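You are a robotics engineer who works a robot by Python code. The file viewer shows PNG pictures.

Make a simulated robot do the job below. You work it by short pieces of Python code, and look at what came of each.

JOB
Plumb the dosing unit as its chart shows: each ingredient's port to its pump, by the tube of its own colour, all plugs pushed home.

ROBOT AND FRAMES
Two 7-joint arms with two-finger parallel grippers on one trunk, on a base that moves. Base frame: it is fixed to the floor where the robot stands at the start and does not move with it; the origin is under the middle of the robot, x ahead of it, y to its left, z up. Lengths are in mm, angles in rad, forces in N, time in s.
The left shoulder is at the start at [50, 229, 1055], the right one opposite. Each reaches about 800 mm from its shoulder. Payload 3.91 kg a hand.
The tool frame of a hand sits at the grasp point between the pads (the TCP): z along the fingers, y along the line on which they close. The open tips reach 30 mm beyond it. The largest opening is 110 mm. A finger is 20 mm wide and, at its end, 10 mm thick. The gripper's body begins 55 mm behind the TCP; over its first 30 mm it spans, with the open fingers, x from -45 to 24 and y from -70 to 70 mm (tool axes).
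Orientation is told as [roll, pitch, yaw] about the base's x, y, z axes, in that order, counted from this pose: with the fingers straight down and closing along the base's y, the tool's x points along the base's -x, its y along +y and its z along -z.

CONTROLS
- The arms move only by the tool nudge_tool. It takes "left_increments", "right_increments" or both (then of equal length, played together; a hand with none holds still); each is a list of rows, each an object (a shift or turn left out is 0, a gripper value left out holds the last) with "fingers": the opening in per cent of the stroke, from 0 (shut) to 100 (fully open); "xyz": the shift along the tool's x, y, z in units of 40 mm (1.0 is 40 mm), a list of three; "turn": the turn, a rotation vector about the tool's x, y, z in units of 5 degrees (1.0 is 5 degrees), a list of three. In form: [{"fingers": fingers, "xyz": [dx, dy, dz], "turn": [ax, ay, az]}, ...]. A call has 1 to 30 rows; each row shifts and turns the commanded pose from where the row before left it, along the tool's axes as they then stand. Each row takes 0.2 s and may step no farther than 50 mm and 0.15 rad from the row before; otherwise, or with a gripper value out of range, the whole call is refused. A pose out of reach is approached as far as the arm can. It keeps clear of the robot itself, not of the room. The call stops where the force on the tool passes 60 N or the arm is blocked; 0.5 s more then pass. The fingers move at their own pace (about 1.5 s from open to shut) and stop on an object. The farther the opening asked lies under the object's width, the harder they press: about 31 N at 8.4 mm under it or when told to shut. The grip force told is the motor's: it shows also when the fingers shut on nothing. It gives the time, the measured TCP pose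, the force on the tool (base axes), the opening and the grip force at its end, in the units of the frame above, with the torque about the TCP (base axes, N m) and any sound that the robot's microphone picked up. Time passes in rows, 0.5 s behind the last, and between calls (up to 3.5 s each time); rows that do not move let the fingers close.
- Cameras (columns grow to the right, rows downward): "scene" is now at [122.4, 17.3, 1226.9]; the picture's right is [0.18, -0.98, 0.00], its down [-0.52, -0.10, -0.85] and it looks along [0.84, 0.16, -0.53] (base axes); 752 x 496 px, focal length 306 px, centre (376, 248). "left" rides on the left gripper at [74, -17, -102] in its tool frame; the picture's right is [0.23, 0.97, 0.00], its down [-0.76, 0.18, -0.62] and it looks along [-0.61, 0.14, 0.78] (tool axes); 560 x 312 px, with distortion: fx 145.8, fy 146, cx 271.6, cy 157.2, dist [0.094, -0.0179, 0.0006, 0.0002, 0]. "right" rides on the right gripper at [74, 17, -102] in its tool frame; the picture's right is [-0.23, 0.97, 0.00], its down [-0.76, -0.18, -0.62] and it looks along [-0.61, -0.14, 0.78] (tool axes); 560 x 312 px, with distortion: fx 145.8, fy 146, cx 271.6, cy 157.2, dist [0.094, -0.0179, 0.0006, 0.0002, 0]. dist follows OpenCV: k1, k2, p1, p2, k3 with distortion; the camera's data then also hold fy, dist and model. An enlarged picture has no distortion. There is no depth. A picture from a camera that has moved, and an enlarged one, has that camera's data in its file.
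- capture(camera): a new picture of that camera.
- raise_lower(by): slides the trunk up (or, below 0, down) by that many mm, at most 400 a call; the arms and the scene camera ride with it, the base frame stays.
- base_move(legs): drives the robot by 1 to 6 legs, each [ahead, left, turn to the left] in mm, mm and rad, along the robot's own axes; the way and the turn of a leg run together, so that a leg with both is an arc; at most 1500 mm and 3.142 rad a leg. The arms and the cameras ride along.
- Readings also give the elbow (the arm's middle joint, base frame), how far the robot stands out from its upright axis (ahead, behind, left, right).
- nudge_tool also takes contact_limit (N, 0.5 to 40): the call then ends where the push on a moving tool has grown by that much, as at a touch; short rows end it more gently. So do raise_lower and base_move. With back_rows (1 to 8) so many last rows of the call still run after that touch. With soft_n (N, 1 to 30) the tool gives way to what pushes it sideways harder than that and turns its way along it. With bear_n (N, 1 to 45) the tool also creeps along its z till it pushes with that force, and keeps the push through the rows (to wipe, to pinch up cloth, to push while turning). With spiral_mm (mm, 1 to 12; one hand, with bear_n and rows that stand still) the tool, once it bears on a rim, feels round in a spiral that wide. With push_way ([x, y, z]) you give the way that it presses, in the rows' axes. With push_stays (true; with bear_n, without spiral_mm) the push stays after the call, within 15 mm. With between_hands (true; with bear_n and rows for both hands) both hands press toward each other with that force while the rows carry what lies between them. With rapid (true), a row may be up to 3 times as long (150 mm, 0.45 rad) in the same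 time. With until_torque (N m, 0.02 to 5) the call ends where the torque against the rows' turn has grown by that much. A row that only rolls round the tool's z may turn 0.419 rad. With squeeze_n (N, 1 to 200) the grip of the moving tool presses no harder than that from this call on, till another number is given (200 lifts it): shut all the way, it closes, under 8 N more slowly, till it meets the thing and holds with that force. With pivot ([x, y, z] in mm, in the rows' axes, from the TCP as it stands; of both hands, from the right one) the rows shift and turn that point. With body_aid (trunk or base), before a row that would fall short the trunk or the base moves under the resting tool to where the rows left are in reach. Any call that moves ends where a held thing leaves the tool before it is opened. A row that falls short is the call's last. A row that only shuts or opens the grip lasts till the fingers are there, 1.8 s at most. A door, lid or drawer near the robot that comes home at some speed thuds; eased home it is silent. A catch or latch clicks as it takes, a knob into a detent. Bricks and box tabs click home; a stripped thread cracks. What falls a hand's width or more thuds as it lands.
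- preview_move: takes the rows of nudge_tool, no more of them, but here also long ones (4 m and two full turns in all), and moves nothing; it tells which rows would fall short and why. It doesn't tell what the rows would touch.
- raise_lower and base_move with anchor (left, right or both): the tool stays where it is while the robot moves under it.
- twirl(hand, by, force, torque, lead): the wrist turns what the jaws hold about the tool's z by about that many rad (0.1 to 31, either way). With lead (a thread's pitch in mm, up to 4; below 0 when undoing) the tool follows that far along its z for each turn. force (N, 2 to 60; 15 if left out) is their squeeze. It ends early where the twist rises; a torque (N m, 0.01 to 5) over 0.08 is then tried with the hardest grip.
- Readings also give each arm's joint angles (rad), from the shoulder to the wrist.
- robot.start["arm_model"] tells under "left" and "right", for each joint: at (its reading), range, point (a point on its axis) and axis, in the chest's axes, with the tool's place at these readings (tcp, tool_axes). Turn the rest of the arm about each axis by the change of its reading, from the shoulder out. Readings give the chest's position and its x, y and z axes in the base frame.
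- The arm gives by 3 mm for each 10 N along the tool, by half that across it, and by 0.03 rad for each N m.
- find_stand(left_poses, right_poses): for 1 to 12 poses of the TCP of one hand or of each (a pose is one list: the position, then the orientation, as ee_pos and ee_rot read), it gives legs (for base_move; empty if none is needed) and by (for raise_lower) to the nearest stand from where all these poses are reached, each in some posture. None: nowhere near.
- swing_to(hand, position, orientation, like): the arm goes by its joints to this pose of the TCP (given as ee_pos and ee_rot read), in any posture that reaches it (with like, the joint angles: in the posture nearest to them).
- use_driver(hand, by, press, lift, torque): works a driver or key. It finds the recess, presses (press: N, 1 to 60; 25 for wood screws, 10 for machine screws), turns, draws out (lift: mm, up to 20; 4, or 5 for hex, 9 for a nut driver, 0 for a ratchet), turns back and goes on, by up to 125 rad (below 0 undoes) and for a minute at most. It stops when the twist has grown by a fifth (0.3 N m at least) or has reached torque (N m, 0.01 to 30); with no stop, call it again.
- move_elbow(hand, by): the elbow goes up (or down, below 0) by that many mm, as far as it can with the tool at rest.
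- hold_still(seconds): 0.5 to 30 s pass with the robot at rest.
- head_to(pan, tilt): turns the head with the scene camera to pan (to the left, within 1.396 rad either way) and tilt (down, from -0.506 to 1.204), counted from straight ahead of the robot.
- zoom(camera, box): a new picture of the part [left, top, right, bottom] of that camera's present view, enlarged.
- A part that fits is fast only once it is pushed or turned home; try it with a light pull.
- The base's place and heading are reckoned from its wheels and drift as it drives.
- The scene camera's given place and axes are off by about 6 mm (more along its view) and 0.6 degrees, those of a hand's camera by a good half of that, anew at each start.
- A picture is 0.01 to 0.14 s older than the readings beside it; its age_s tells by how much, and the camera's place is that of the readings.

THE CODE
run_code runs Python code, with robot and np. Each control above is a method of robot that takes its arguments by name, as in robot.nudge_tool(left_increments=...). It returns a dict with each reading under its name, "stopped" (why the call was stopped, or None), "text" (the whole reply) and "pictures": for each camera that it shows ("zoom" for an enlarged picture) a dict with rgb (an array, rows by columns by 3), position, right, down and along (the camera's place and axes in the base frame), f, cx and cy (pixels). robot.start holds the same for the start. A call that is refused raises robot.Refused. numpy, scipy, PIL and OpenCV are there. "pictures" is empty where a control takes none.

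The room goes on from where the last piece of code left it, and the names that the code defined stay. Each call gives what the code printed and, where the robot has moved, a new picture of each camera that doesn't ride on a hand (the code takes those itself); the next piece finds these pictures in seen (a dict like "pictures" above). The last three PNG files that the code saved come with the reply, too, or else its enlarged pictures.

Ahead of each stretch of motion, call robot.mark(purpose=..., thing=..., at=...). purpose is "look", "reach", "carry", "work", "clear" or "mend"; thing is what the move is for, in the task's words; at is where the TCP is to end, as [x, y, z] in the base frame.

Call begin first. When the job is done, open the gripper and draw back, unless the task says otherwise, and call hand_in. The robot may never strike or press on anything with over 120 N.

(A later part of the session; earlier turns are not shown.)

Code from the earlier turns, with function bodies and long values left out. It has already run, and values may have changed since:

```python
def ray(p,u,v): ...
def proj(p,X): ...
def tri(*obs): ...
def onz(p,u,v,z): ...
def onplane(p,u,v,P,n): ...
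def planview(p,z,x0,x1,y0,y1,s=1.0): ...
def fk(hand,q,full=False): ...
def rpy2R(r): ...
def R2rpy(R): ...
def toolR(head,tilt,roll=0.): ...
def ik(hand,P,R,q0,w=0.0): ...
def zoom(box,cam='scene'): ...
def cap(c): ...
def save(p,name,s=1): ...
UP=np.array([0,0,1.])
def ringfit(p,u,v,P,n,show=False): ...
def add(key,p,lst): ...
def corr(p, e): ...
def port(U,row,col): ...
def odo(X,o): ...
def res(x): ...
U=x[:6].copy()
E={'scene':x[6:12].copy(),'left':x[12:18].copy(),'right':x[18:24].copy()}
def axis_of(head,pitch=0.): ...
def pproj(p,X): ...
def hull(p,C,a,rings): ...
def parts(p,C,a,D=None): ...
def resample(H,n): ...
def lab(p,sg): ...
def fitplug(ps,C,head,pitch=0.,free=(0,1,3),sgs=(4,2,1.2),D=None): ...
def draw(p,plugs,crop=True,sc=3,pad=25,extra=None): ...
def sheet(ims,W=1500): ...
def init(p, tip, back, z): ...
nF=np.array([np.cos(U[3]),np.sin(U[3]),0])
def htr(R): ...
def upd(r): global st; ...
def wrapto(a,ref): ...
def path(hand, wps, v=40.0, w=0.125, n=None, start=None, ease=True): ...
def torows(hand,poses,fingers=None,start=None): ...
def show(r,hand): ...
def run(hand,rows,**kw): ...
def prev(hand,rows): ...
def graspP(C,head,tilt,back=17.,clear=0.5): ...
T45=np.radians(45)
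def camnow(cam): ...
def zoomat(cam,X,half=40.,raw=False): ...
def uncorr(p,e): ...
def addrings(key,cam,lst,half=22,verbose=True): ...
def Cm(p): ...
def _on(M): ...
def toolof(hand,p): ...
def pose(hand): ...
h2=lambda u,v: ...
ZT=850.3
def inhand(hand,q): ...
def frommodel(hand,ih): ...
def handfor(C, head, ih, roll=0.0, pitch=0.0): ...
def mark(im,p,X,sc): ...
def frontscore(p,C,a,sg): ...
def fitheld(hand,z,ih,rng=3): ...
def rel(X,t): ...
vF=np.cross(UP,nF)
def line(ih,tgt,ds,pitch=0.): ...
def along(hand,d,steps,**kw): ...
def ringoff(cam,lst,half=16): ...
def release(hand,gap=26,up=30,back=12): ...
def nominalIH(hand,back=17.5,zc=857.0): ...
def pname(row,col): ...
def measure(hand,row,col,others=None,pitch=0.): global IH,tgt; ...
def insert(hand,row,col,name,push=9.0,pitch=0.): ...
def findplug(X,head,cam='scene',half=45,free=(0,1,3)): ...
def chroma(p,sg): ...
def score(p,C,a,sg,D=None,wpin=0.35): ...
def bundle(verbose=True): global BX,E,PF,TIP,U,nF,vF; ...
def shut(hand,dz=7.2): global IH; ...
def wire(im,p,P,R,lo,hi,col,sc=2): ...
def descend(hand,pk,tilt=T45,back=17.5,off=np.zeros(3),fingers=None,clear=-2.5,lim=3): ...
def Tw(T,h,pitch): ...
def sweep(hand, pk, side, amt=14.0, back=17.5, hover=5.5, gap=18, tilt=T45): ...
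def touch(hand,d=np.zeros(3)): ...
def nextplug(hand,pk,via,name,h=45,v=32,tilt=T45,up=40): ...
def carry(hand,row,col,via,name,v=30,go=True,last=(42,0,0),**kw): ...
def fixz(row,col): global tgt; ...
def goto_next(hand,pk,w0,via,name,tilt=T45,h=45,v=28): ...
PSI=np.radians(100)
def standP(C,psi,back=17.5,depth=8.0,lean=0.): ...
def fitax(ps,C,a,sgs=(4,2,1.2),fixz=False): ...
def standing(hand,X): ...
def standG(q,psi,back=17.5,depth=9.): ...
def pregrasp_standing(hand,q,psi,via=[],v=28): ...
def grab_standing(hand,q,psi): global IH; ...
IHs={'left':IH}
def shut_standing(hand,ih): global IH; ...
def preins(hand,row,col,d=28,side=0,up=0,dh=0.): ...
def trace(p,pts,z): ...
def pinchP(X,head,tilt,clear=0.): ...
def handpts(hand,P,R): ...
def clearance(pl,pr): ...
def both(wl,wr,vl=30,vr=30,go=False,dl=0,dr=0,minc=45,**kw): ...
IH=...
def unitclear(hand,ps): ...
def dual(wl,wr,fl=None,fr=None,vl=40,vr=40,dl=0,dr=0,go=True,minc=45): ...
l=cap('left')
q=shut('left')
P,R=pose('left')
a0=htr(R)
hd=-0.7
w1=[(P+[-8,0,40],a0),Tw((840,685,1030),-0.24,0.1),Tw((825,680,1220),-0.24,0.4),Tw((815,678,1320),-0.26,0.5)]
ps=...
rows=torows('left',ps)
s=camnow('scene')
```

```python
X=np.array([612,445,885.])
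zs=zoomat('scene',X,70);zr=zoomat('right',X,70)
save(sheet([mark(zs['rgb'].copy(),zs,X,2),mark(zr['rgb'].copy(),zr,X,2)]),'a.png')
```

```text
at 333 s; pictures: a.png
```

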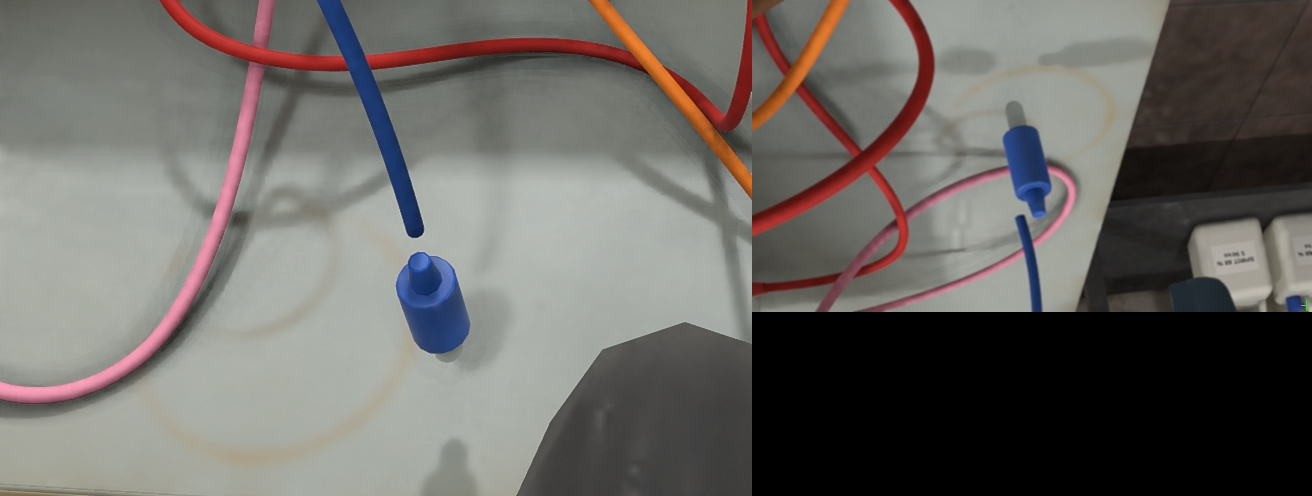

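```python
def tri(obs):
    A=np.zeros((3,3));b=np.zeros(3)
    for p,u,v in obs:
        o=np.array(p['position'],float);d=onz(p,u,v,0.)-o if False else (np.array(p['along'])+np.array(p['right'])*(u-p['cx'])/p['f']+np.array(p['down'])*(v-p['cy'])/p['f']);d/=np.linalg.norm(d)
        M=np.eye(3)-np.outer(d,d);A+=M;b+=M@o
    return np.linalg.solve(A,b)
tip=tri([(zs,448,360),(zr,263,102)]);print('tip',tip)
dz=float(np.clip(tip[2]-ZT+2,16,26));print(dz)
P,R=pose('left');robot.mark(purpose='carry',thing='loose blue plug on to its tip',at=[float(t) for t in P-UP*dz])
r=run('left',torows('left',path('left',[(P-UP*dz,htr(R))],v=7)))
X=np.array([612,445,875.])
zs=zoomat('scene',X,70);zr=zoomat('right',X,70)
save(sheet([zs['rgb'],zr['rgb']]),'a.png')
```

```text
tip [603.5393 432.8133 859.6429]
16.0
stopped: None | t 338.5 left [ 642.9902  413.0756 1357.5986] htr [-0.697  1.285  0.002] F [0.0, 0.3, -0.5] gap 14.5 grip 31.2
   q [2.33, 0.908, -1.408, 2.22, -1.723, 0.991, 1.019] elbow [477.8, 814.1, 1318.2] chest [256.5, 364.9, 1173.1]
   > left joints allow a turn about the tool's z of: [4.014, -1.92]
at 339 s; pictures: scene, a.png
```

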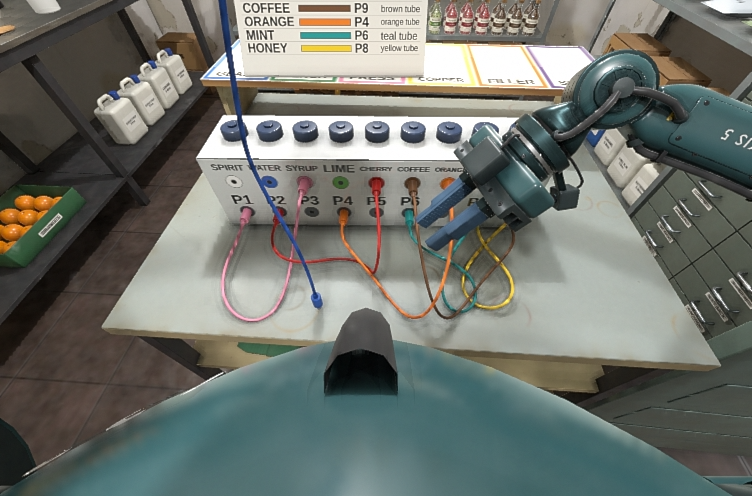

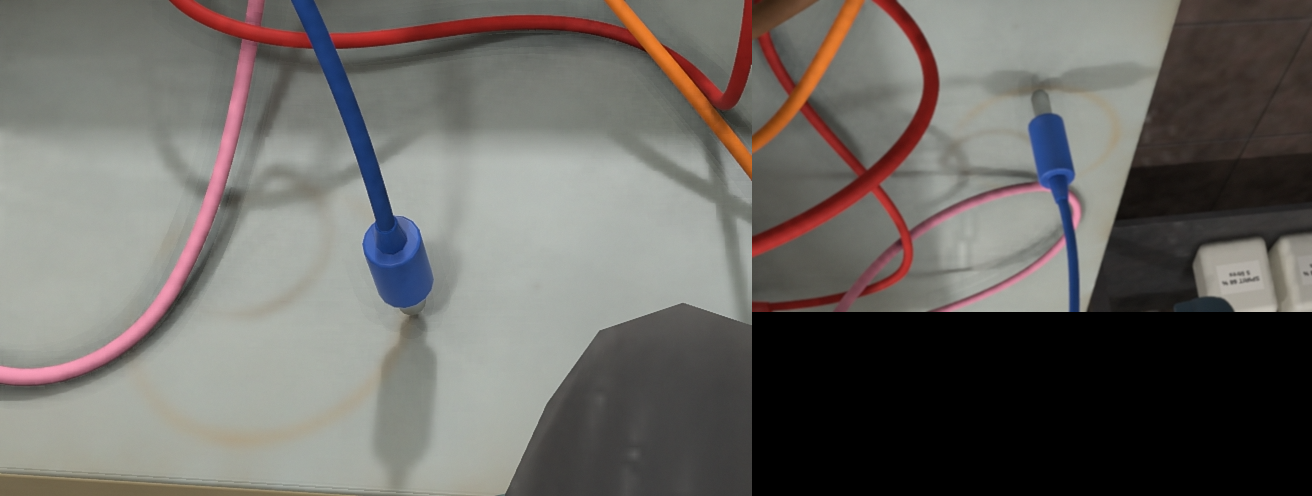

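```python
tip=tri([(zs,412,314),(zr,288,90)]);print(tip)
X0=onz(zs,412,312,ZT+1)+UP*14;print(X0)
qv=standing('right',X0)
G,an=standG(qv,PSI);print(G,an,pose('right')[0])
```

```text
[603.1462 438.3604 851.6652]
[603.6172 438.2982 865.3   ]
standing [603.9571 437.729  868.7857] axis [ 0.0447  0.0102 -0.9989]
[607.318  418.6682 900.3847] (np.float64(-1.3962634015954636), np.float64(-0.7876253593375426), 0.0) [ 612.1612  260.7322 1046.659 ]
at 339 s; pictures: a.png
```

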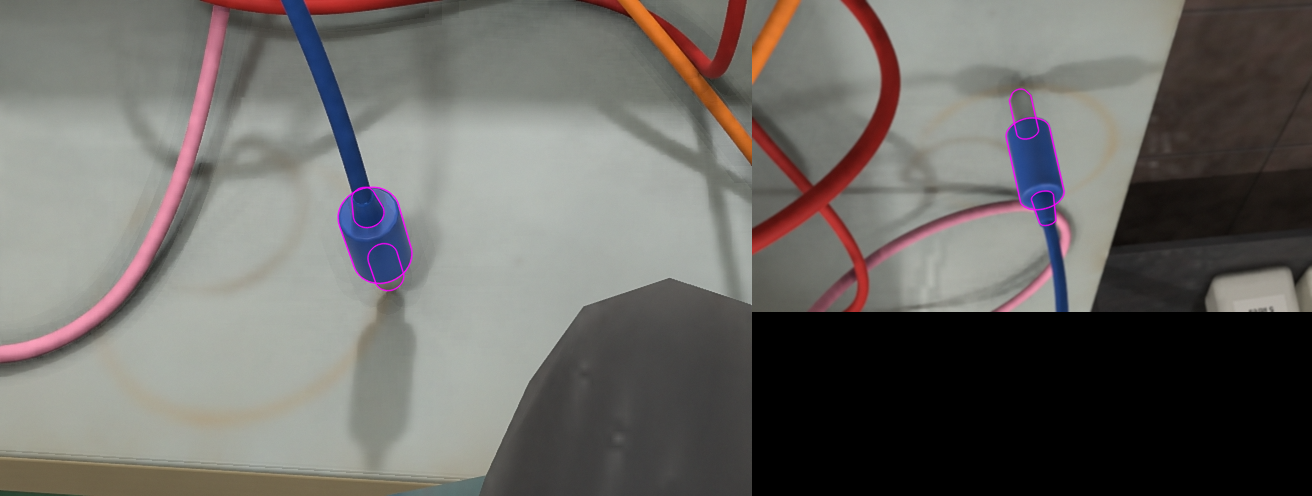

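```python
r=pregrasp_standing('right',qv,PSI)
qv=standing('right',qv[0])
```

```text
9 rows: every row is in reach
stopped: None | t 340.8 right [614.7848 383.9687 931.3412] htr [-1.395 -0.786  0.   ] F [-0.2, 0.1, -0.8] gap 28.4 grip 0.0
   q [1.176, 0.571, -1.468, 1.929, -1.506, 0.894, 2.536] elbow [538.1, -31.1, 1070.4] chest [256.5, 364.9, 1173.1]
   > right joints allow a turn about the tool's z of: [0.524, -5.411]
standing [603.3868 437.7898 868.793 ] axis [ 0.0408  0.0073 -0.9991]
at 341 s; pictures: scene, a.png
```

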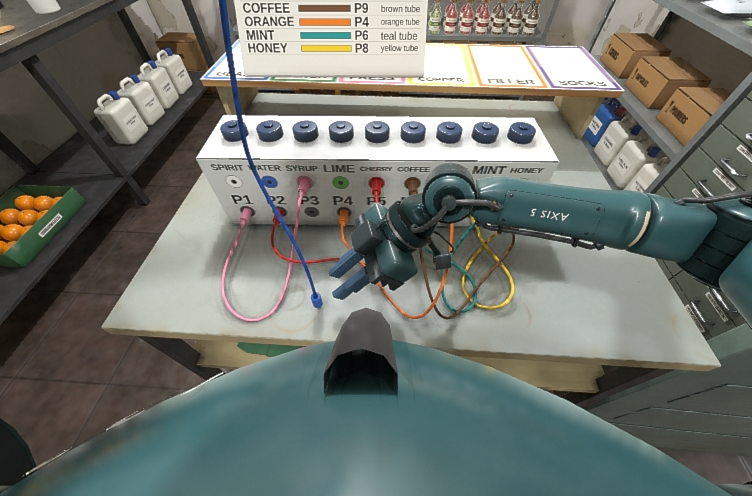

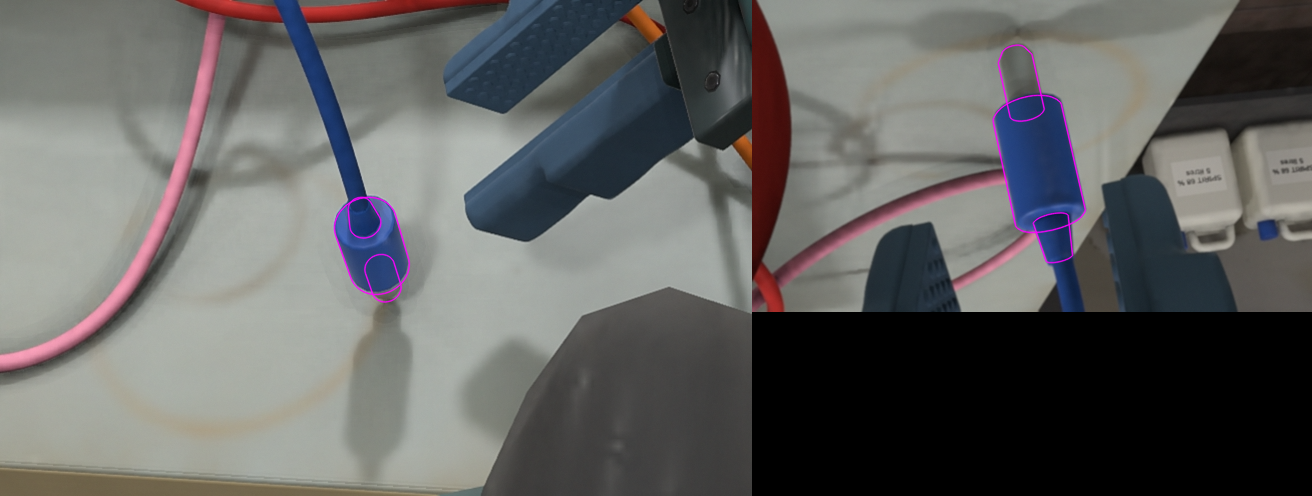

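```python
ih=grab_standing('right',qv,PSI)
```

```text
stopped: None | t 343.3 right [604.0658 420.2197 901.8328] htr [-1.395 -0.784 -0.001] F [-0.3, -0.3, 0.1] gap 28.4 grip 0.1
   q [1.129, 0.461, -1.524, 1.874, -1.621, 0.836, 2.602] elbow [548.2, 0.2, 1054.4] chest [256.5, 364.9, 1173.1]
   > right joints allow a turn about the tool's z of: [0.349, -5.585]
  before shutting (array([10.5629, -2.086 , 35.0709]), array([ 0.7079, -0.0384,  0.7053])) along,depth 18.1 11.0
at 343 s; pictures: scene, b.png
```

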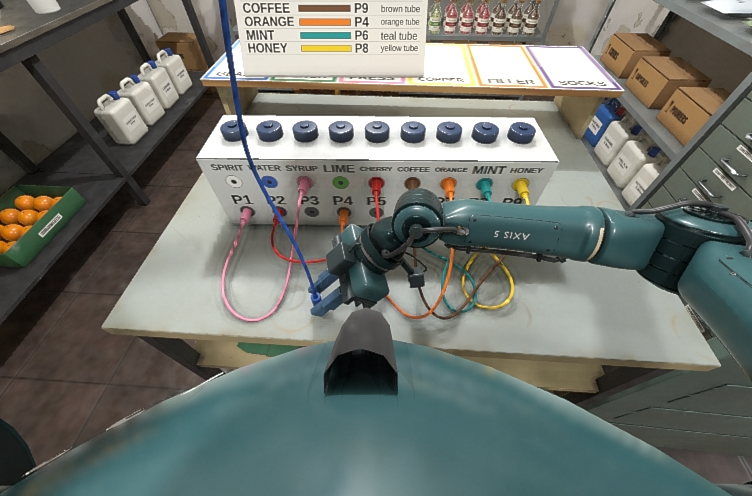

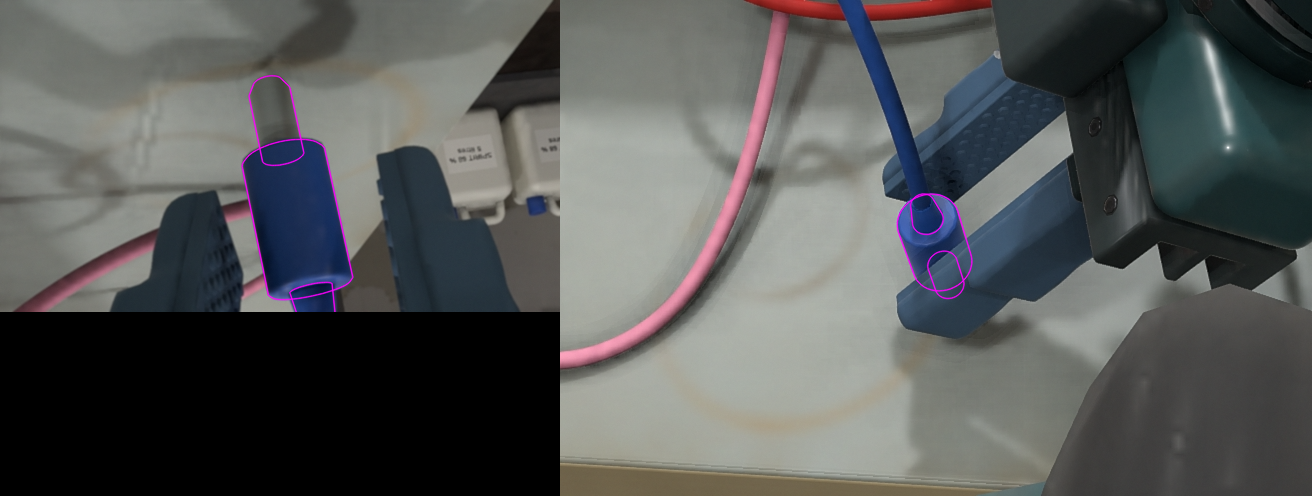

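```python
shut_standing('right',ih)
print(port(U,0,5),port(U,1,2),IHs)
```

```text
stopped: None | t 343.9 right [603.9647 420.2117 901.7825] htr [-1.395 -0.784 -0.002] F [-0.4, 0.0, -0.3] gap 14.3 grip 31.0
   q [1.129, 0.461, -1.524, 1.874, -1.621, 0.836, 2.604] elbow [548.2, 0.2, 1054.4] chest [256.5, 364.9, 1173.1]
   > right joints allow a turn about the tool's z of: [0.349, -5.585]
  shift [-0.32 -0.25] scene says: depth -0.42 lean -0.022 side -0.57 (array([10.3376, -0.253 , 34.8464]), array([ 0.7084, -0.    ,  0.7058]))
[784.5812 332.1264 891.2557] [798.3121 520.9681 964.4502] {'left': (array([ 8.0239,  0.0796, 37.7694]), array([ 0.7091, -0.    ,  0.7051])), 'right': (array([10.3376, -0.253 , 34.8464]), array([ 0.7084, -0.    ,  0.7058]))}
at 344 s; pictures: scene, a.png
```

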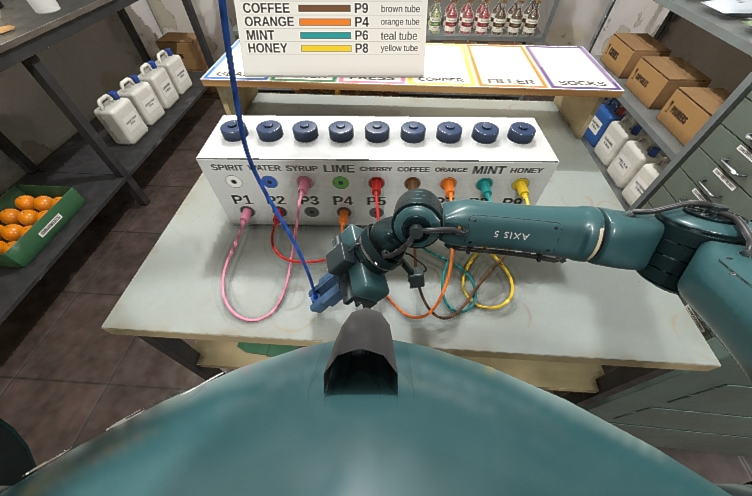

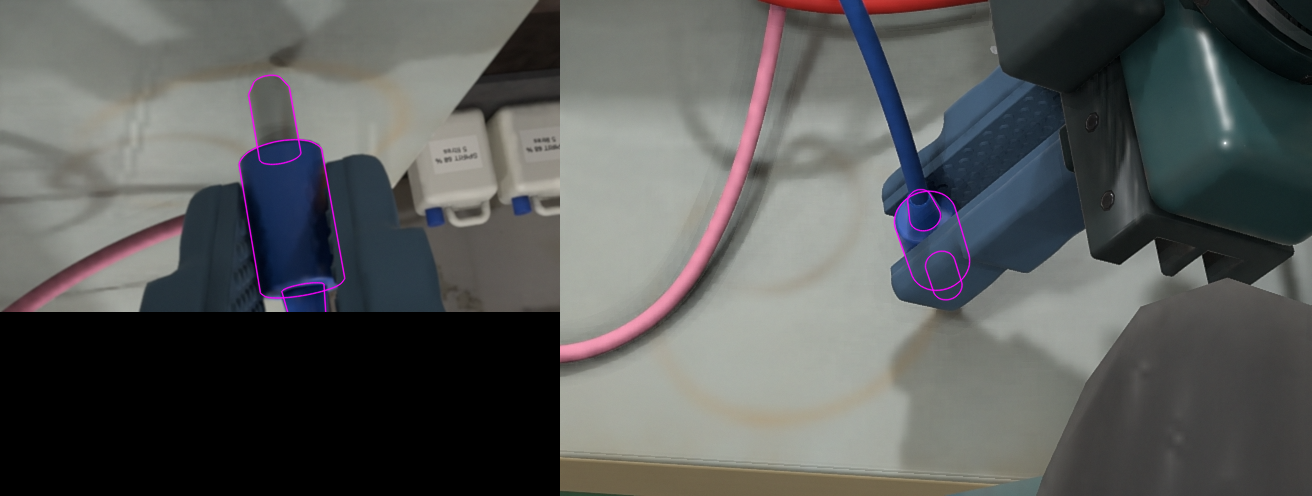

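```python
P,R=pose('right');a0=htr(R)
wr=[(P+[0,-8,45],a0),((630,335,1030),(-0.7,0.0)),preins('right',0,5,70,-38,75,0.05),preins('right',0,5,46,-27,10,0.1),preins('right',0,5)]
wl=[handfor(np.array([700,480,1290.]),-0.5,IHs['left'],pitch=.45),handfor(np.array([725,540,1130.]),-0.25,IHs['left'],pitch=.2),preins('left',1,2,55,15,30),preins('left',1,2,34)]
both(wl,wr,go=False,dl=4)
```

```text
tube span [361, 333, 308, 293, 281, 269, 261, 255, 251, 247, 246, 246, 248, 251, 253, 255, 256, 257, 258, 260, 259, 256, 242, 215, 203]
clearance [241, 217, 191, 164, 143, 129, 117, 110, 105, 102, 97, 91, 87, 87, 90, 95, 102, 111, 117, 120, 121, 119, 105, 78, 66]
25 every row is in reach
at 344 s; pictures: scene
```

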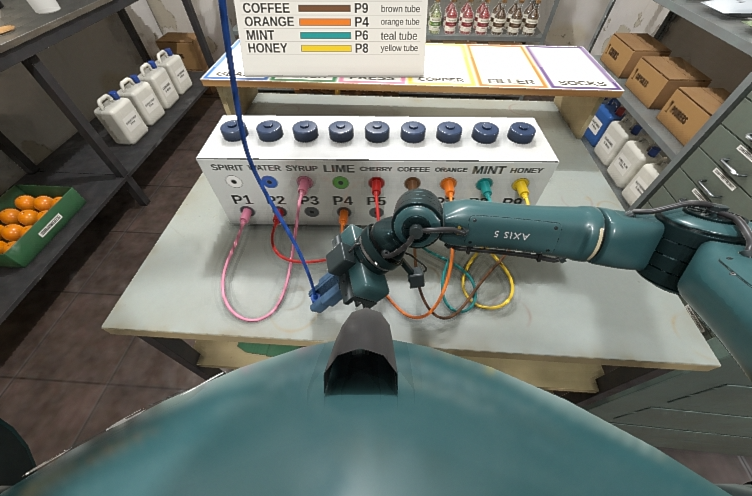

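```python
robot.mark(purpose='carry',thing='blue tube plugs to P5 and WATER',at=[float(t) for t in handfor(port(U,0,5),U[3],IHs['right'])[0]])
both(wl,wr,go=True,dl=4)
s=camnow('scene');save(zoom([200,120,500,330]),'s.png');save(sheet([cap('left')['rgb'],cap('right')['rgb']]),'b.png')
```

```text
tube span [361, 333, 308, 293, 281, 269, 261, 255, 251, 247, 246, 246, 248, 251, 253, 255, 256, 257, 258, 260, 259, 256, 242, 215, 203]
clearance [241, 217, 191, 164, 143, 129, 117, 110, 105, 102, 97, 91, 87, 87, 90, 95, 102, 111, 117, 120, 121, 119, 105, 78, 66]
25 every row is in reach
stopped: None | t 349.2 left [730.5858 524.8496 985.3002] htr [-0.077  0.783  0.001] F [-0.3, -0.3, -1.0] gap 14.4 grip 30.4
   q [1.7, 0.939, -1.923, 2.288, -2.487, 1.23, 1.567] elbow [530.8, 819.4, 1191.6] chest [256.5, 364.8, 1173.0]
   > left joints allow a turn about the tool's z of: [4.887, -2.269]
   > right joints allow a turn about the tool's z of: [1.396, -5.585]
stopped: None | t 349.2 right [723.4448 337.3935 908.7539] htr [-0.069  0.784  0.001] F [-0.9, -0.5, 0.0] gap 14.2 grip 31.4
   q [1.576, 0.204, -2.007, 1.895, -2.498, 1.393, 1.979] elbow [599.5, 73.2, 1167.6] chest [256.5, 364.8, 1173.0]
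   > left joints allow a turn about the tool's z of: [4.887, -2.269]
   > right joints allow a turn about the tool's z of: [1.396, -5.585]
at 349 s; pictures: scene, s.png, b.png
```

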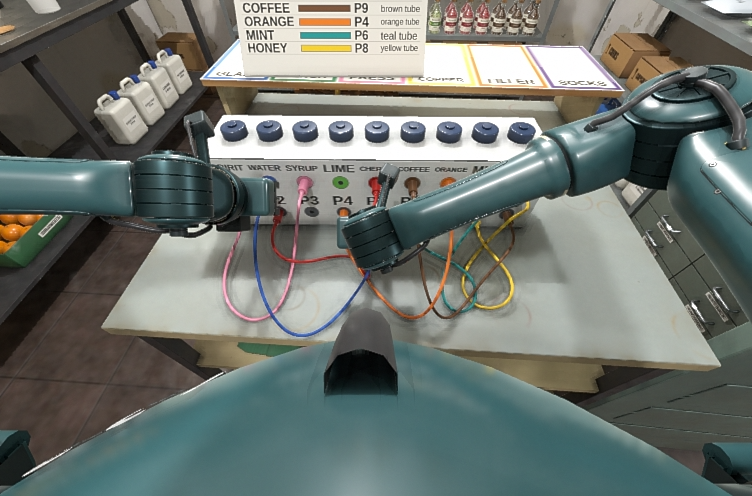

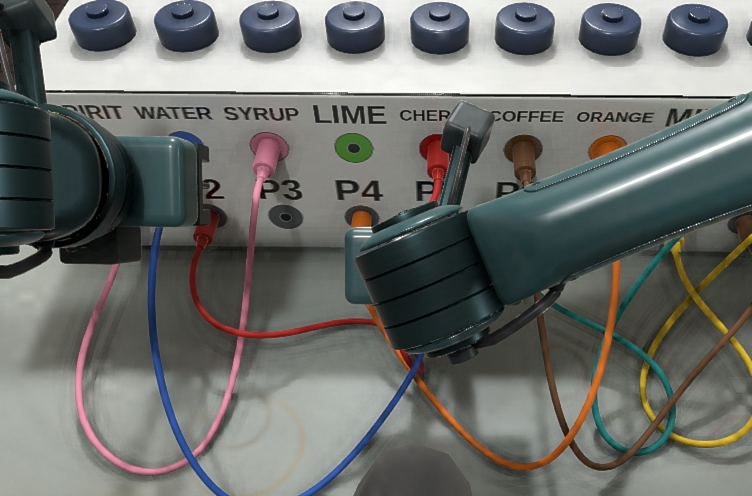

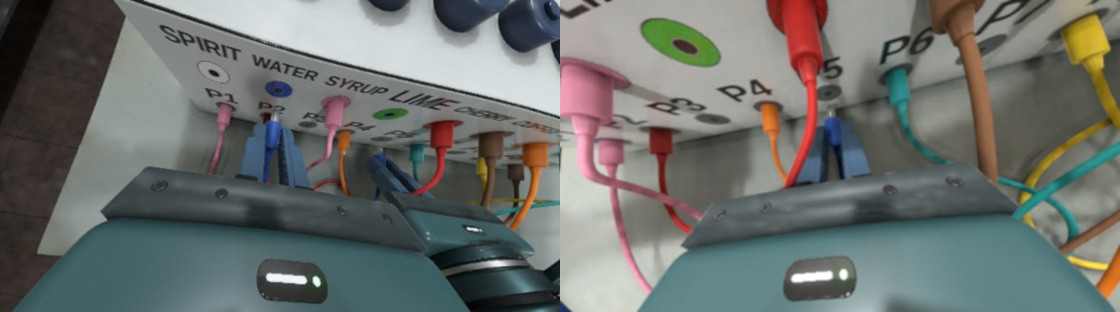

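```python
IH=IHs['right'];measure('right',0,5,others=[(1,4),(0,3)]);IHs['right']=IH
```

```text
ring (0, 5) [-0.    0.85 -3.29]
  ring (1, 4) [-0.    2.87 -0.88]
  ring (0, 3) [ 0.    4.93 -3.32]
in-hand shift [0.13 0.42] port shift [-2.54  0.4   1.15] front rel port [-26.76   0.38  -1.04] yaw,pitch 0.003 0.0
at 349 s; pictures: a.png
```

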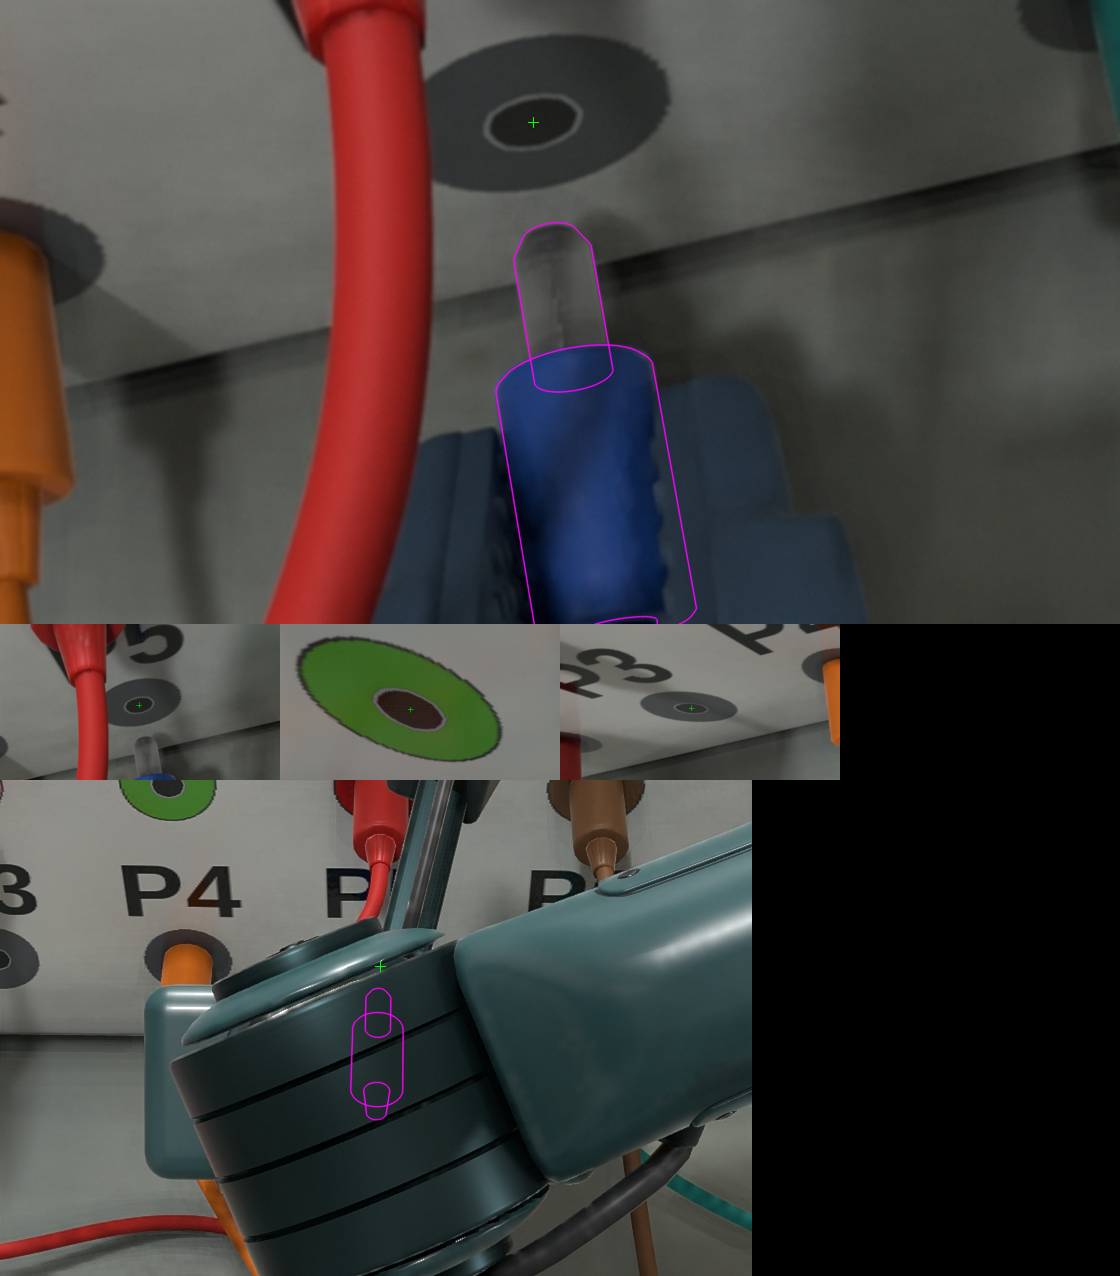

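```python
fixz(0,5);ok=insert('right',0,5,'blue');print(ok)
save(zoomat('right',port(U,0,5),35),'a.png',2)
```

```text
stopped: stopped in row 7 (right hand): the force on the tool changed by as much as was asked; the commanded pose now lies on the row's line, as far along as the tool got | t 351.5 right [742.8666 335.302  907.9823] htr [-0.08   0.783 -0.002] F [-1.0, -0.8, -0.6] gap 14.2 grip 31.1
   q [1.593, 0.199, -2.009, 1.838, -2.47, 1.351, 1.95] elbow [600.0, 72.5, 1170.3] chest [255.7, 364.7, 1171.6]
   > right joints allow a turn about the tool's z of: [1.571, -5.411]
  front rel port [-7.26 -0.69 -1.03]
stopped: None | t 352.8 right [752.2511 336.4371 909.0532] htr [-0.079  0.779 -0.005] F [-15.2, -0.2, 2.9] gap 14.2 grip 31.3
   q [1.592, 0.201, -2.004, 1.803, -2.459, 1.325, 1.918] elbow [597.7, 76.4, 1169.9] chest [254.8, 364.3, 1170.0]
   > right joints allow a turn about the tool's z of: [1.571, -5.411]
   > heard: snap
  front rel port [ 1.95  1.09 -0.08] push -15.1
stopped: None | t 353.9 right [751.5593 334.4145 908.8005] htr [-0.078  0.789 -0.001] F [2.9, 0.8, -1.7] gap 14.2 grip 31.3
   q [1.588, 0.202, -2.005, 1.813, -2.475, 1.333, 1.929] elbow [596.7, 72.2, 1167.6] chest [258.0, 365.9, 1170.9]
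   > right joints allow a turn about the tool's z of: [1.571, -5.411]
  front rel port [ 1.58 -0.88 -0.03] pull 2.8
True
at 354 s; pictures: scene, a.png
```

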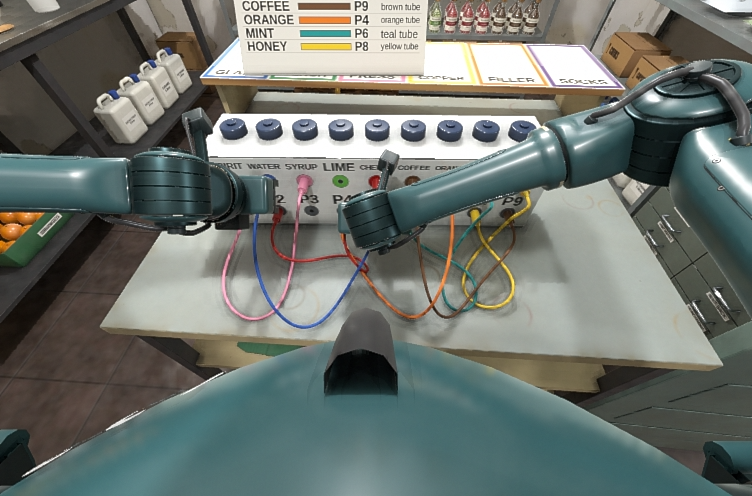

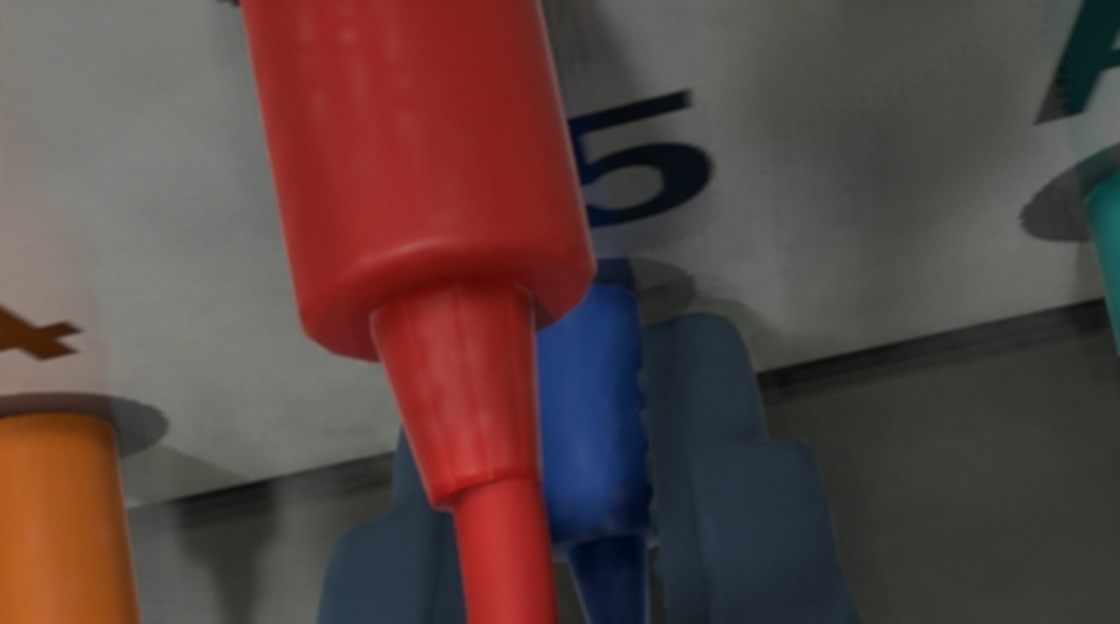

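```python
P,R=pose('right');robot.mark(purpose='clear',thing='blue plug seated in P5',at=[float(t) for t in P])
r=run('right',[dict(fingers=26)])
IH=IHs['left'];measure('left',1,2,others=[(1,1),(1,4)]);IHs['left']=IH
```

```text
stopped: None | t 354.5 right [749.9284 335.1765 907.6076] htr [-0.077  0.789 -0.002] F [-1.4, -0.9, 1.3] gap 29.0 grip 0.0
   q [1.588, 0.202, -2.005, 1.82, -2.478, 1.339, 1.934] elbow [596.7, 72.2, 1167.6] chest [256.8, 365.3, 1171.0]
   > right joints allow a turn about the tool's z of: [1.571, -5.411]
  ring (1, 2) [ 0.   -0.38  0.15]
  ring (1, 1) [ 0.   -0.39 -0.08]
  ring (1, 4) [-0.   -0.29  0.66]
in-hand shift [0.1  0.12] port shift [-0.1  -0.48  0.39] front rel port [-35.46  -0.65  -0.34] yaw,pitch -0.004 0.001
at 355 s; pictures: scene, a.png
```

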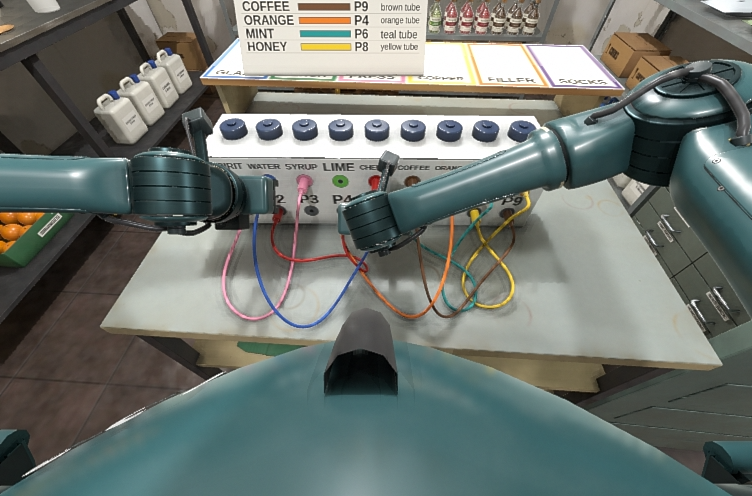

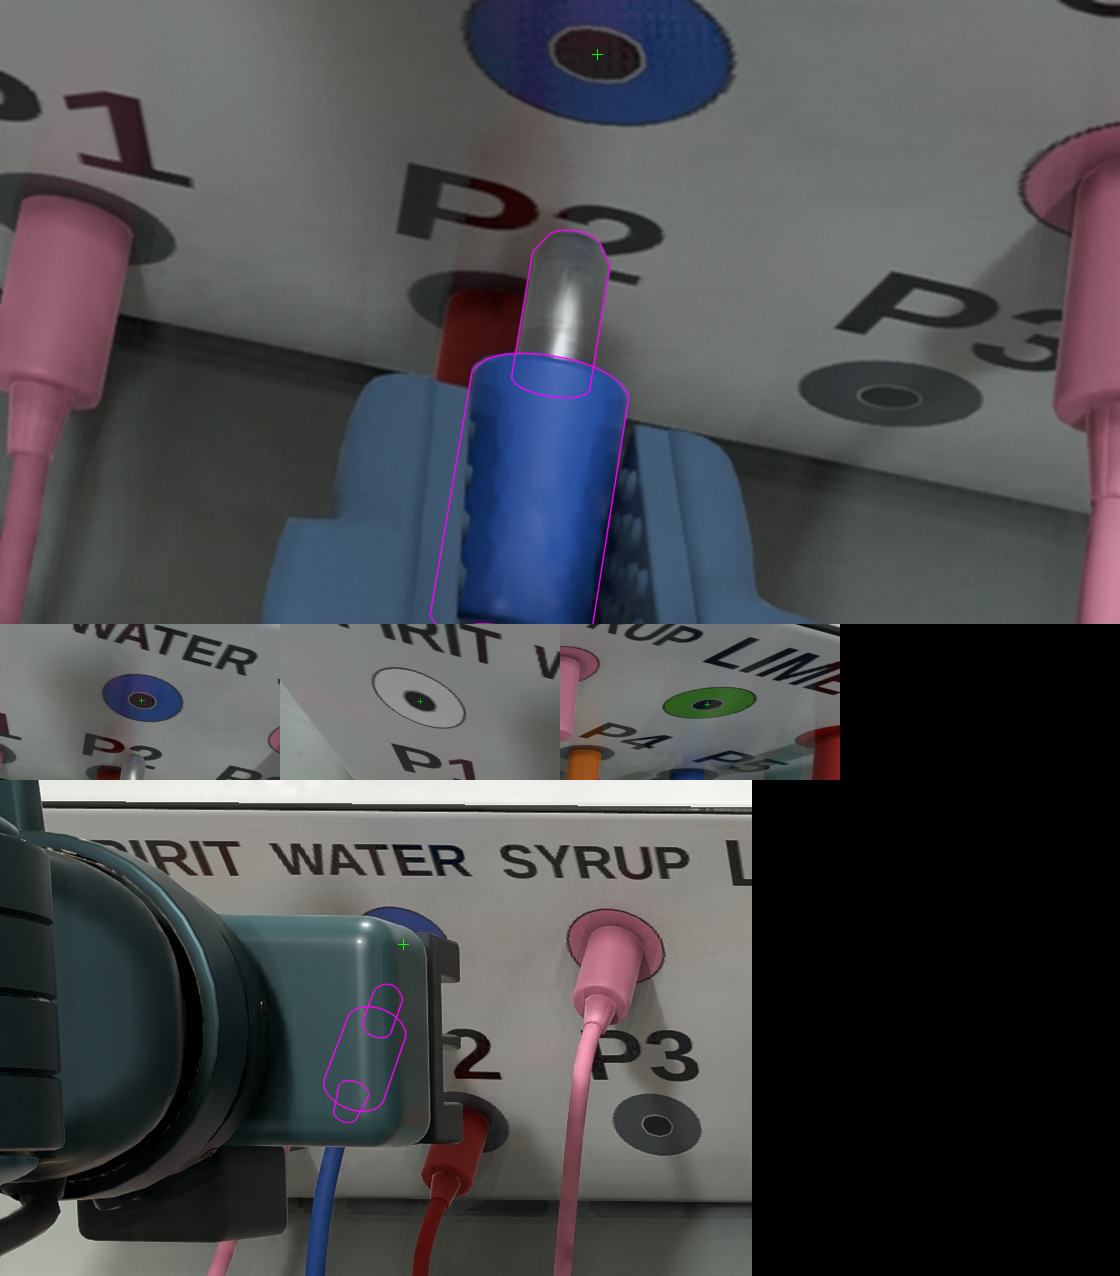

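```python
fixz(1,2);ok=insert('left',1,2,'blue');print(ok)
save(zoomat('left',port(U,1,2),35),'a.png',2)
```

```text
stopped: None | t 356.7 left [758.8723 524.0728 986.3081] htr [-0.074  0.779  0.002] F [-2.6, 1.9, 0.4] gap 14.4 grip 31.1
   q [1.7, 0.904, -1.899, 2.185, -2.44, 1.187, 1.51] elbow [534.6, 812.7, 1190.2] chest [256.5, 365.6, 1171.0]
   > left joints allow a turn about the tool's z of: [4.887, -2.269]
  front rel port [-7.12  0.51  0.5 ]
stopped: None | t 357.9 left [766.827  523.3559 985.4331] htr [-0.075  0.767 -0.001] F [-20.3, 4.1, 2.2] gap 14.4 grip 30.6
   q [1.696, 0.89, -1.888, 2.142, -2.41, 1.166, 1.478] elbow [538.7, 808.9, 1192.4] chest [253.9, 365.1, 1169.9]
   > left joints allow a turn about the tool's z of: [4.887, -2.443]
   > heard: snap
  front rel port [ 0.61  0.28 -0.76] push -20.5
stopped: None | t 359.0 left [767.184  524.9901 985.2225] htr [-0.076  0.785  0.002] F [4.4, -1.4, -1.2] gap 14.4 grip 31.2
   q [1.705, 0.897, -1.908, 2.161, -2.443, 1.166, 1.506] elbow [537.6, 810.1, 1192.2] chest [256.8, 364.9, 1170.0]
   > left joints allow a turn about the tool's z of: [4.887, -2.269]
  front rel port [ 1.24  1.95 -0.39] pull 4.5
True
at 359 s; pictures: scene, a.png
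```

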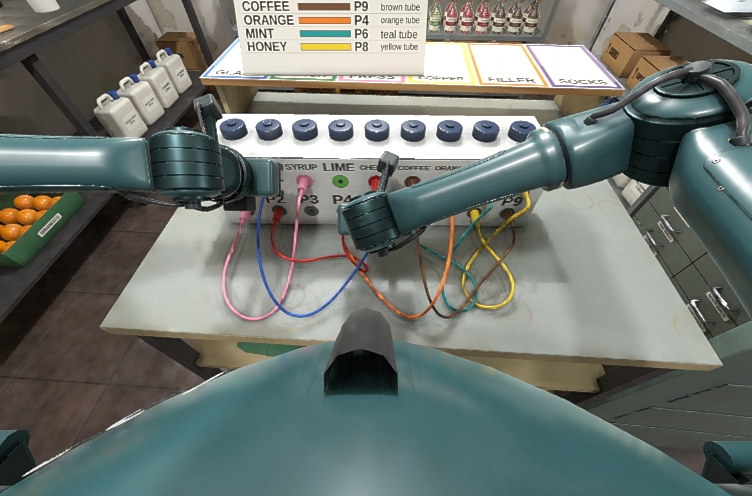

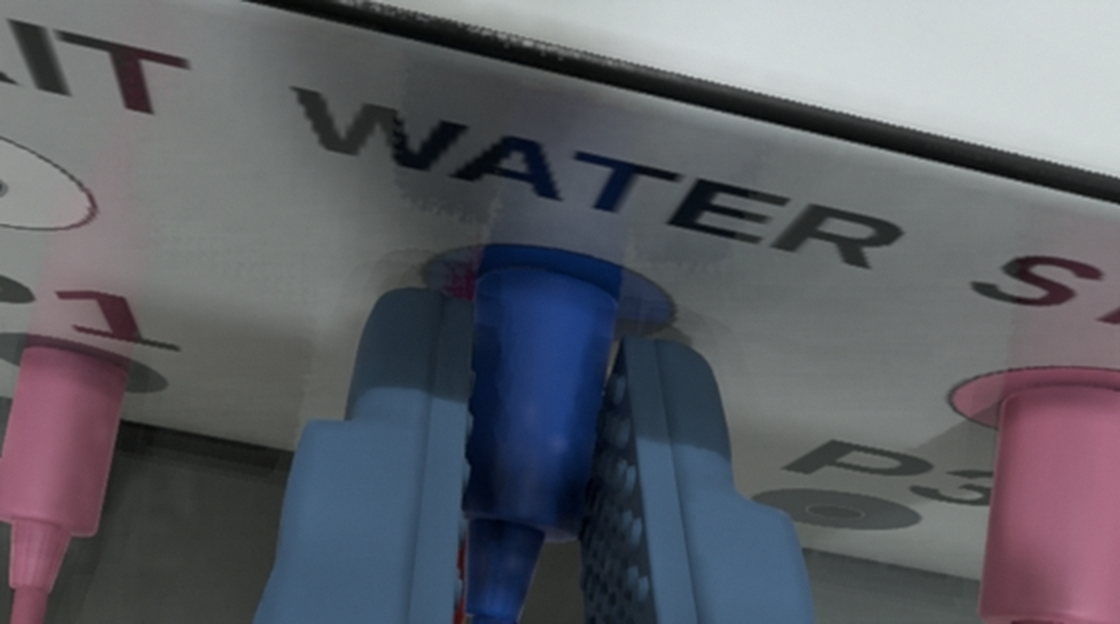

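```python
lc=corr(l,E['left'])
for uv in [(400,86),(350,79),(320,68),(296,66),(275,72),(262,84),(259,95),(265,110),(280,121),(300,126),(330,124),(365,117),(402,112)]:
    print(uv,onz(lc,*uv,ZT+2.25).round(0))
```

```text
(400, 86) [1028.  500.  853.]
(350, 79) [1040.  580.  853.]
(320, 68) [1055.  626.  853.]
(296, 66) [1057.  662.  853.]
(275, 72) [1047.  693.  853.]
(262, 84) [1030.  712.  853.]
(259, 95) [1015.  717.  853.]
(265, 110) [994. 710. 853.]
(280, 121) [979. 691. 853.]
(300, 126) [971. 662. 853.]
(330, 124) [973. 617. 853.]
(365, 117) [982. 562. 853.]
(402, 112) [988. 501. 853.]
at 359 s; pictures: none, as the robot has not moved
```

```python
AP=np.array([1014,717.,ZT+2.25]);hg=-0.0
GP=pinchP(AP,hg,T45);print(GP)
PL,RL=pose('left');PR,RR=pose('right');aL,aR=htr(RL),htr(RR)
wl=[(PL-nF*14+UP*32,aL),((752,610,1045),(-0.07,T45)),((830,712,1010),(-0.05,T45)),(GP+[-40,0,70],(hg,T45)),(GP+[-6,0,42],(hg,T45))]
wr=[(PR-nF*30+UP*14,aR),(PR-nF*62+UP*70-vF*12,(aR[0]-0.1,0.6)),((640,260,1040),(-0.7,0.0)),((612,215,1047),(-1.394,-0.782))]
dual(wl,wr,go=False)
print(robot.preview_move(left_increments=torows('left',[(GP,toolR(hg,T45))]))['text'])
```

```text
[999.8579 717.     878.5843]
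clearance 72 unit L [2, 10, 16, 20, 15, 25, 47, 36, 22, 19, 20, 22, 24, 24, 24, 24, 24, 24, 24, 24] R [14, 42, 57, 69, 80, 89, 97, 104, 110, 116, 118, 121, 120, 119, 118, 116, 115, 114, 114, 113]
20 every row is in reach
every row is in reach
at 359 s; pictures: scene
```

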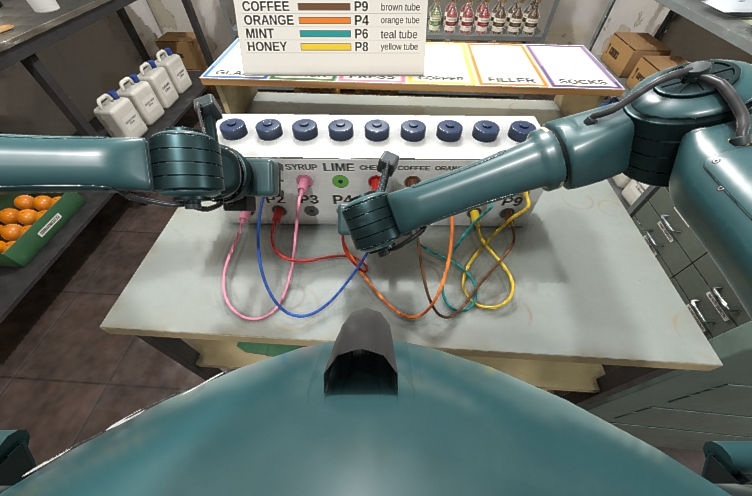

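```python
robot.mark(purpose='clear',thing='blue plug seated in WATER',at=[float(t) for t in wl[0][0]])
r=run('left',[dict(fingers=26)])
PL,RL=pose('left');aL=htr(RL)
wl=[(PL-nF*18+UP*32,aL),((742,612,1048),(-0.07,T45)),((828,716,1010),(-0.05,T45)),(GP+[-40,0,70],(hg,T45)),(GP+[-6,0,42],(hg,T45))]
robot.mark(purpose='reach',thing='green tube behind the unit',at=[float(t) for t in GP])
r=dual(wl,wr,fl={8:18})
z=zoomat('left',AP,45);save(sheet([mark(z['rgb'].copy(),z,AP,1),cap('left')['rgb']]),'a.png')
```

```text
stopped: None | t 360.0 left [766.2027 523.2285 984.7657] htr [-0.079  0.784 -0.001] F [-0.5, -0.2, -0.6] gap 28.5 grip 0.0
   q [1.705, 0.895, -1.908, 2.159, -2.438, 1.164, 1.503] elbow [537.6, 810.1, 1192.2] chest [256.7, 365.4, 1170.0]
   > left joints allow a turn about the tool's z of: [4.887, -2.269]
clearance 70 unit L [4, 17, 25, 31, 25, 30, 51, 43, 24, 20, 20, 22, 24, 24, 24, 24, 24, 24, 24, 24] R [14, 42, 57, 69, 80, 89, 97, 104, 110, 116, 118, 121, 120, 119, 118, 116, 115, 114, 114, 113]
20 every row is in reach
stopped: None | t 364.3 left [986.8894 718.0671 921.1455] htr [0.004 0.78  0.001] F [-0.4, -0.7, -0.4] gap 19.4 grip 0.1
   q [1.497, 0.724, -1.881, 0.941, -1.765, 0.513, 0.504] elbow [573.1, 767.2, 1146.8] chest [256.4, 366.1, 1172.3]
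   > left joints allow a turn about the tool's z of: [3.491, -2.618]
   > right joints allow a turn about the tool's z of: [0.873, -5.411]
stopped: None | t 364.3 right [ 612.8768  213.7257 1047.5395] htr [-1.395 -0.791 -0.006] F [0.3, 0.5, -0.7] gap 29.2 grip 0.0
   q [1.388, 1.093, -1.323, 2.059, -0.988, 1.176, 2.208] elbow [437.5, -139.2, 1147.1] chest [256.4, 366.1, 1172.3]
   > left joints allow a turn about the tool's z of: [3.491, -2.618]
   > right joints allow a turn about the tool's z of: [0.873, -5.411]
at 364 s; pictures: scene, a.png
```

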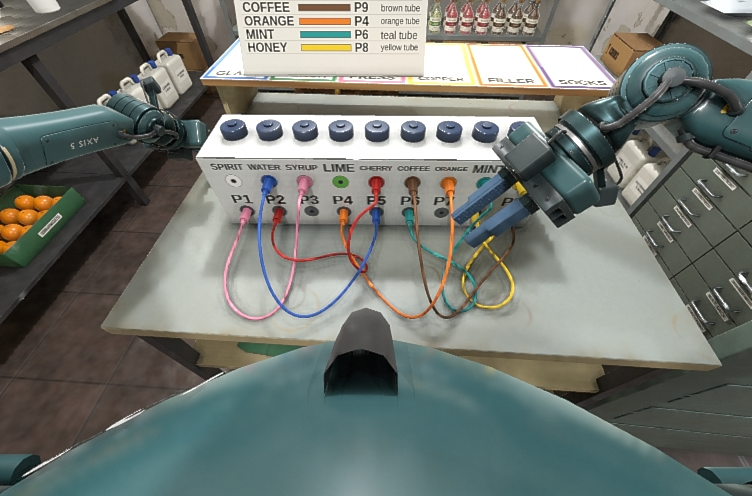

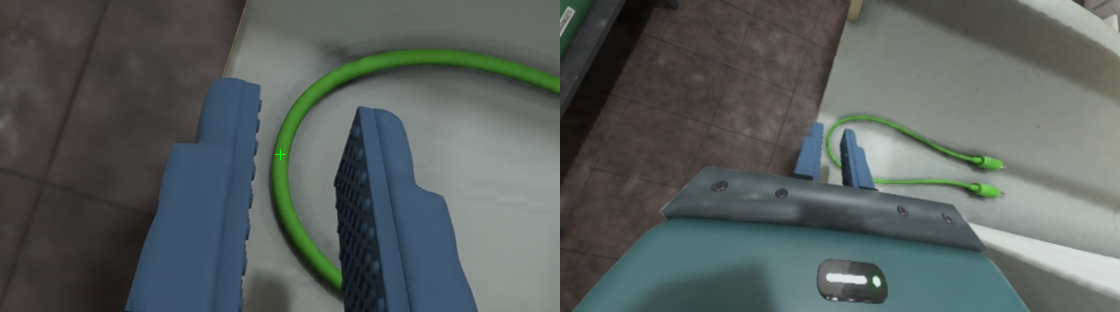

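```python
def trace(z,colmask,h=ZT+2.25):
    vs,us=np.nonzero(colmask(z['rgb'].astype(int)))
    return np.array([onz(z,u,v,h) for u,v in zip(us[::3],vs[::3])])
green=lambda a:(a[...,1]>a[...,0]+20)&(a[...,1]>a[...,2]+35)
pts=trace(z,green)
for x in range(990,1050,5):
    m=pts[(abs(pts[:,0]-x)<1.5)&(pts[:,1]>680)]
    if len(m): print(x,m[:,1].mean().round(1),(m[:,1].max()-m[:,1].min()).round(1),len(m))
print(pose('left')[0])
```

```text
990 705.8 8.1 75
995 710.3 6.5 65
1000 713.4 5.4 59
1005 715.4 5.1 58
1010 716.5 4.6 53
1015 716.8 4.4 53
1020 716.4 4.4 52
1025 715.1 5.1 54
1030 712.8 6.1 56
1035 709.7 6.9 62
1040 704.7 9.4 77
1045 697.6 12.7 97
[986.8894 718.0671 921.1455]
at 364 s; pictures: none, as the robot has not moved
```

```python
AP=np.array([1014.5,716.8,ZT+2.25])
kz=descend('left',(AP,0.0),back=0.0)
z=zoomat('left',AP,30);save(mark(z['rgb'].copy(),z,AP,1),'a.png',2)
```

```text
stopped: stopped in row 8 (left hand): the force on the tool changed by as much as was asked; the commanded pose now lies on the row's line, as far along as the tool got | t 367.6 left [1004.2444  717.19    878.7638] htr [ 0.004  0.789 -0.002] F [0.8, -0.5, 0.0] gap 19.4 grip 0.1
   q [1.372, 0.607, -1.82, 0.71, -1.646, 0.44, 0.332] elbow [584.3, 737.3, 1117.4] chest [256.4, 366.1, 1172.2]
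   > left joints allow a turn about the tool's z of: [3.316, -2.618]
  corner [1018.5  717.2  850.5] plug front rel corner (along, side) -4.0 0.4
at 368 s; pictures: scene, a.png
```

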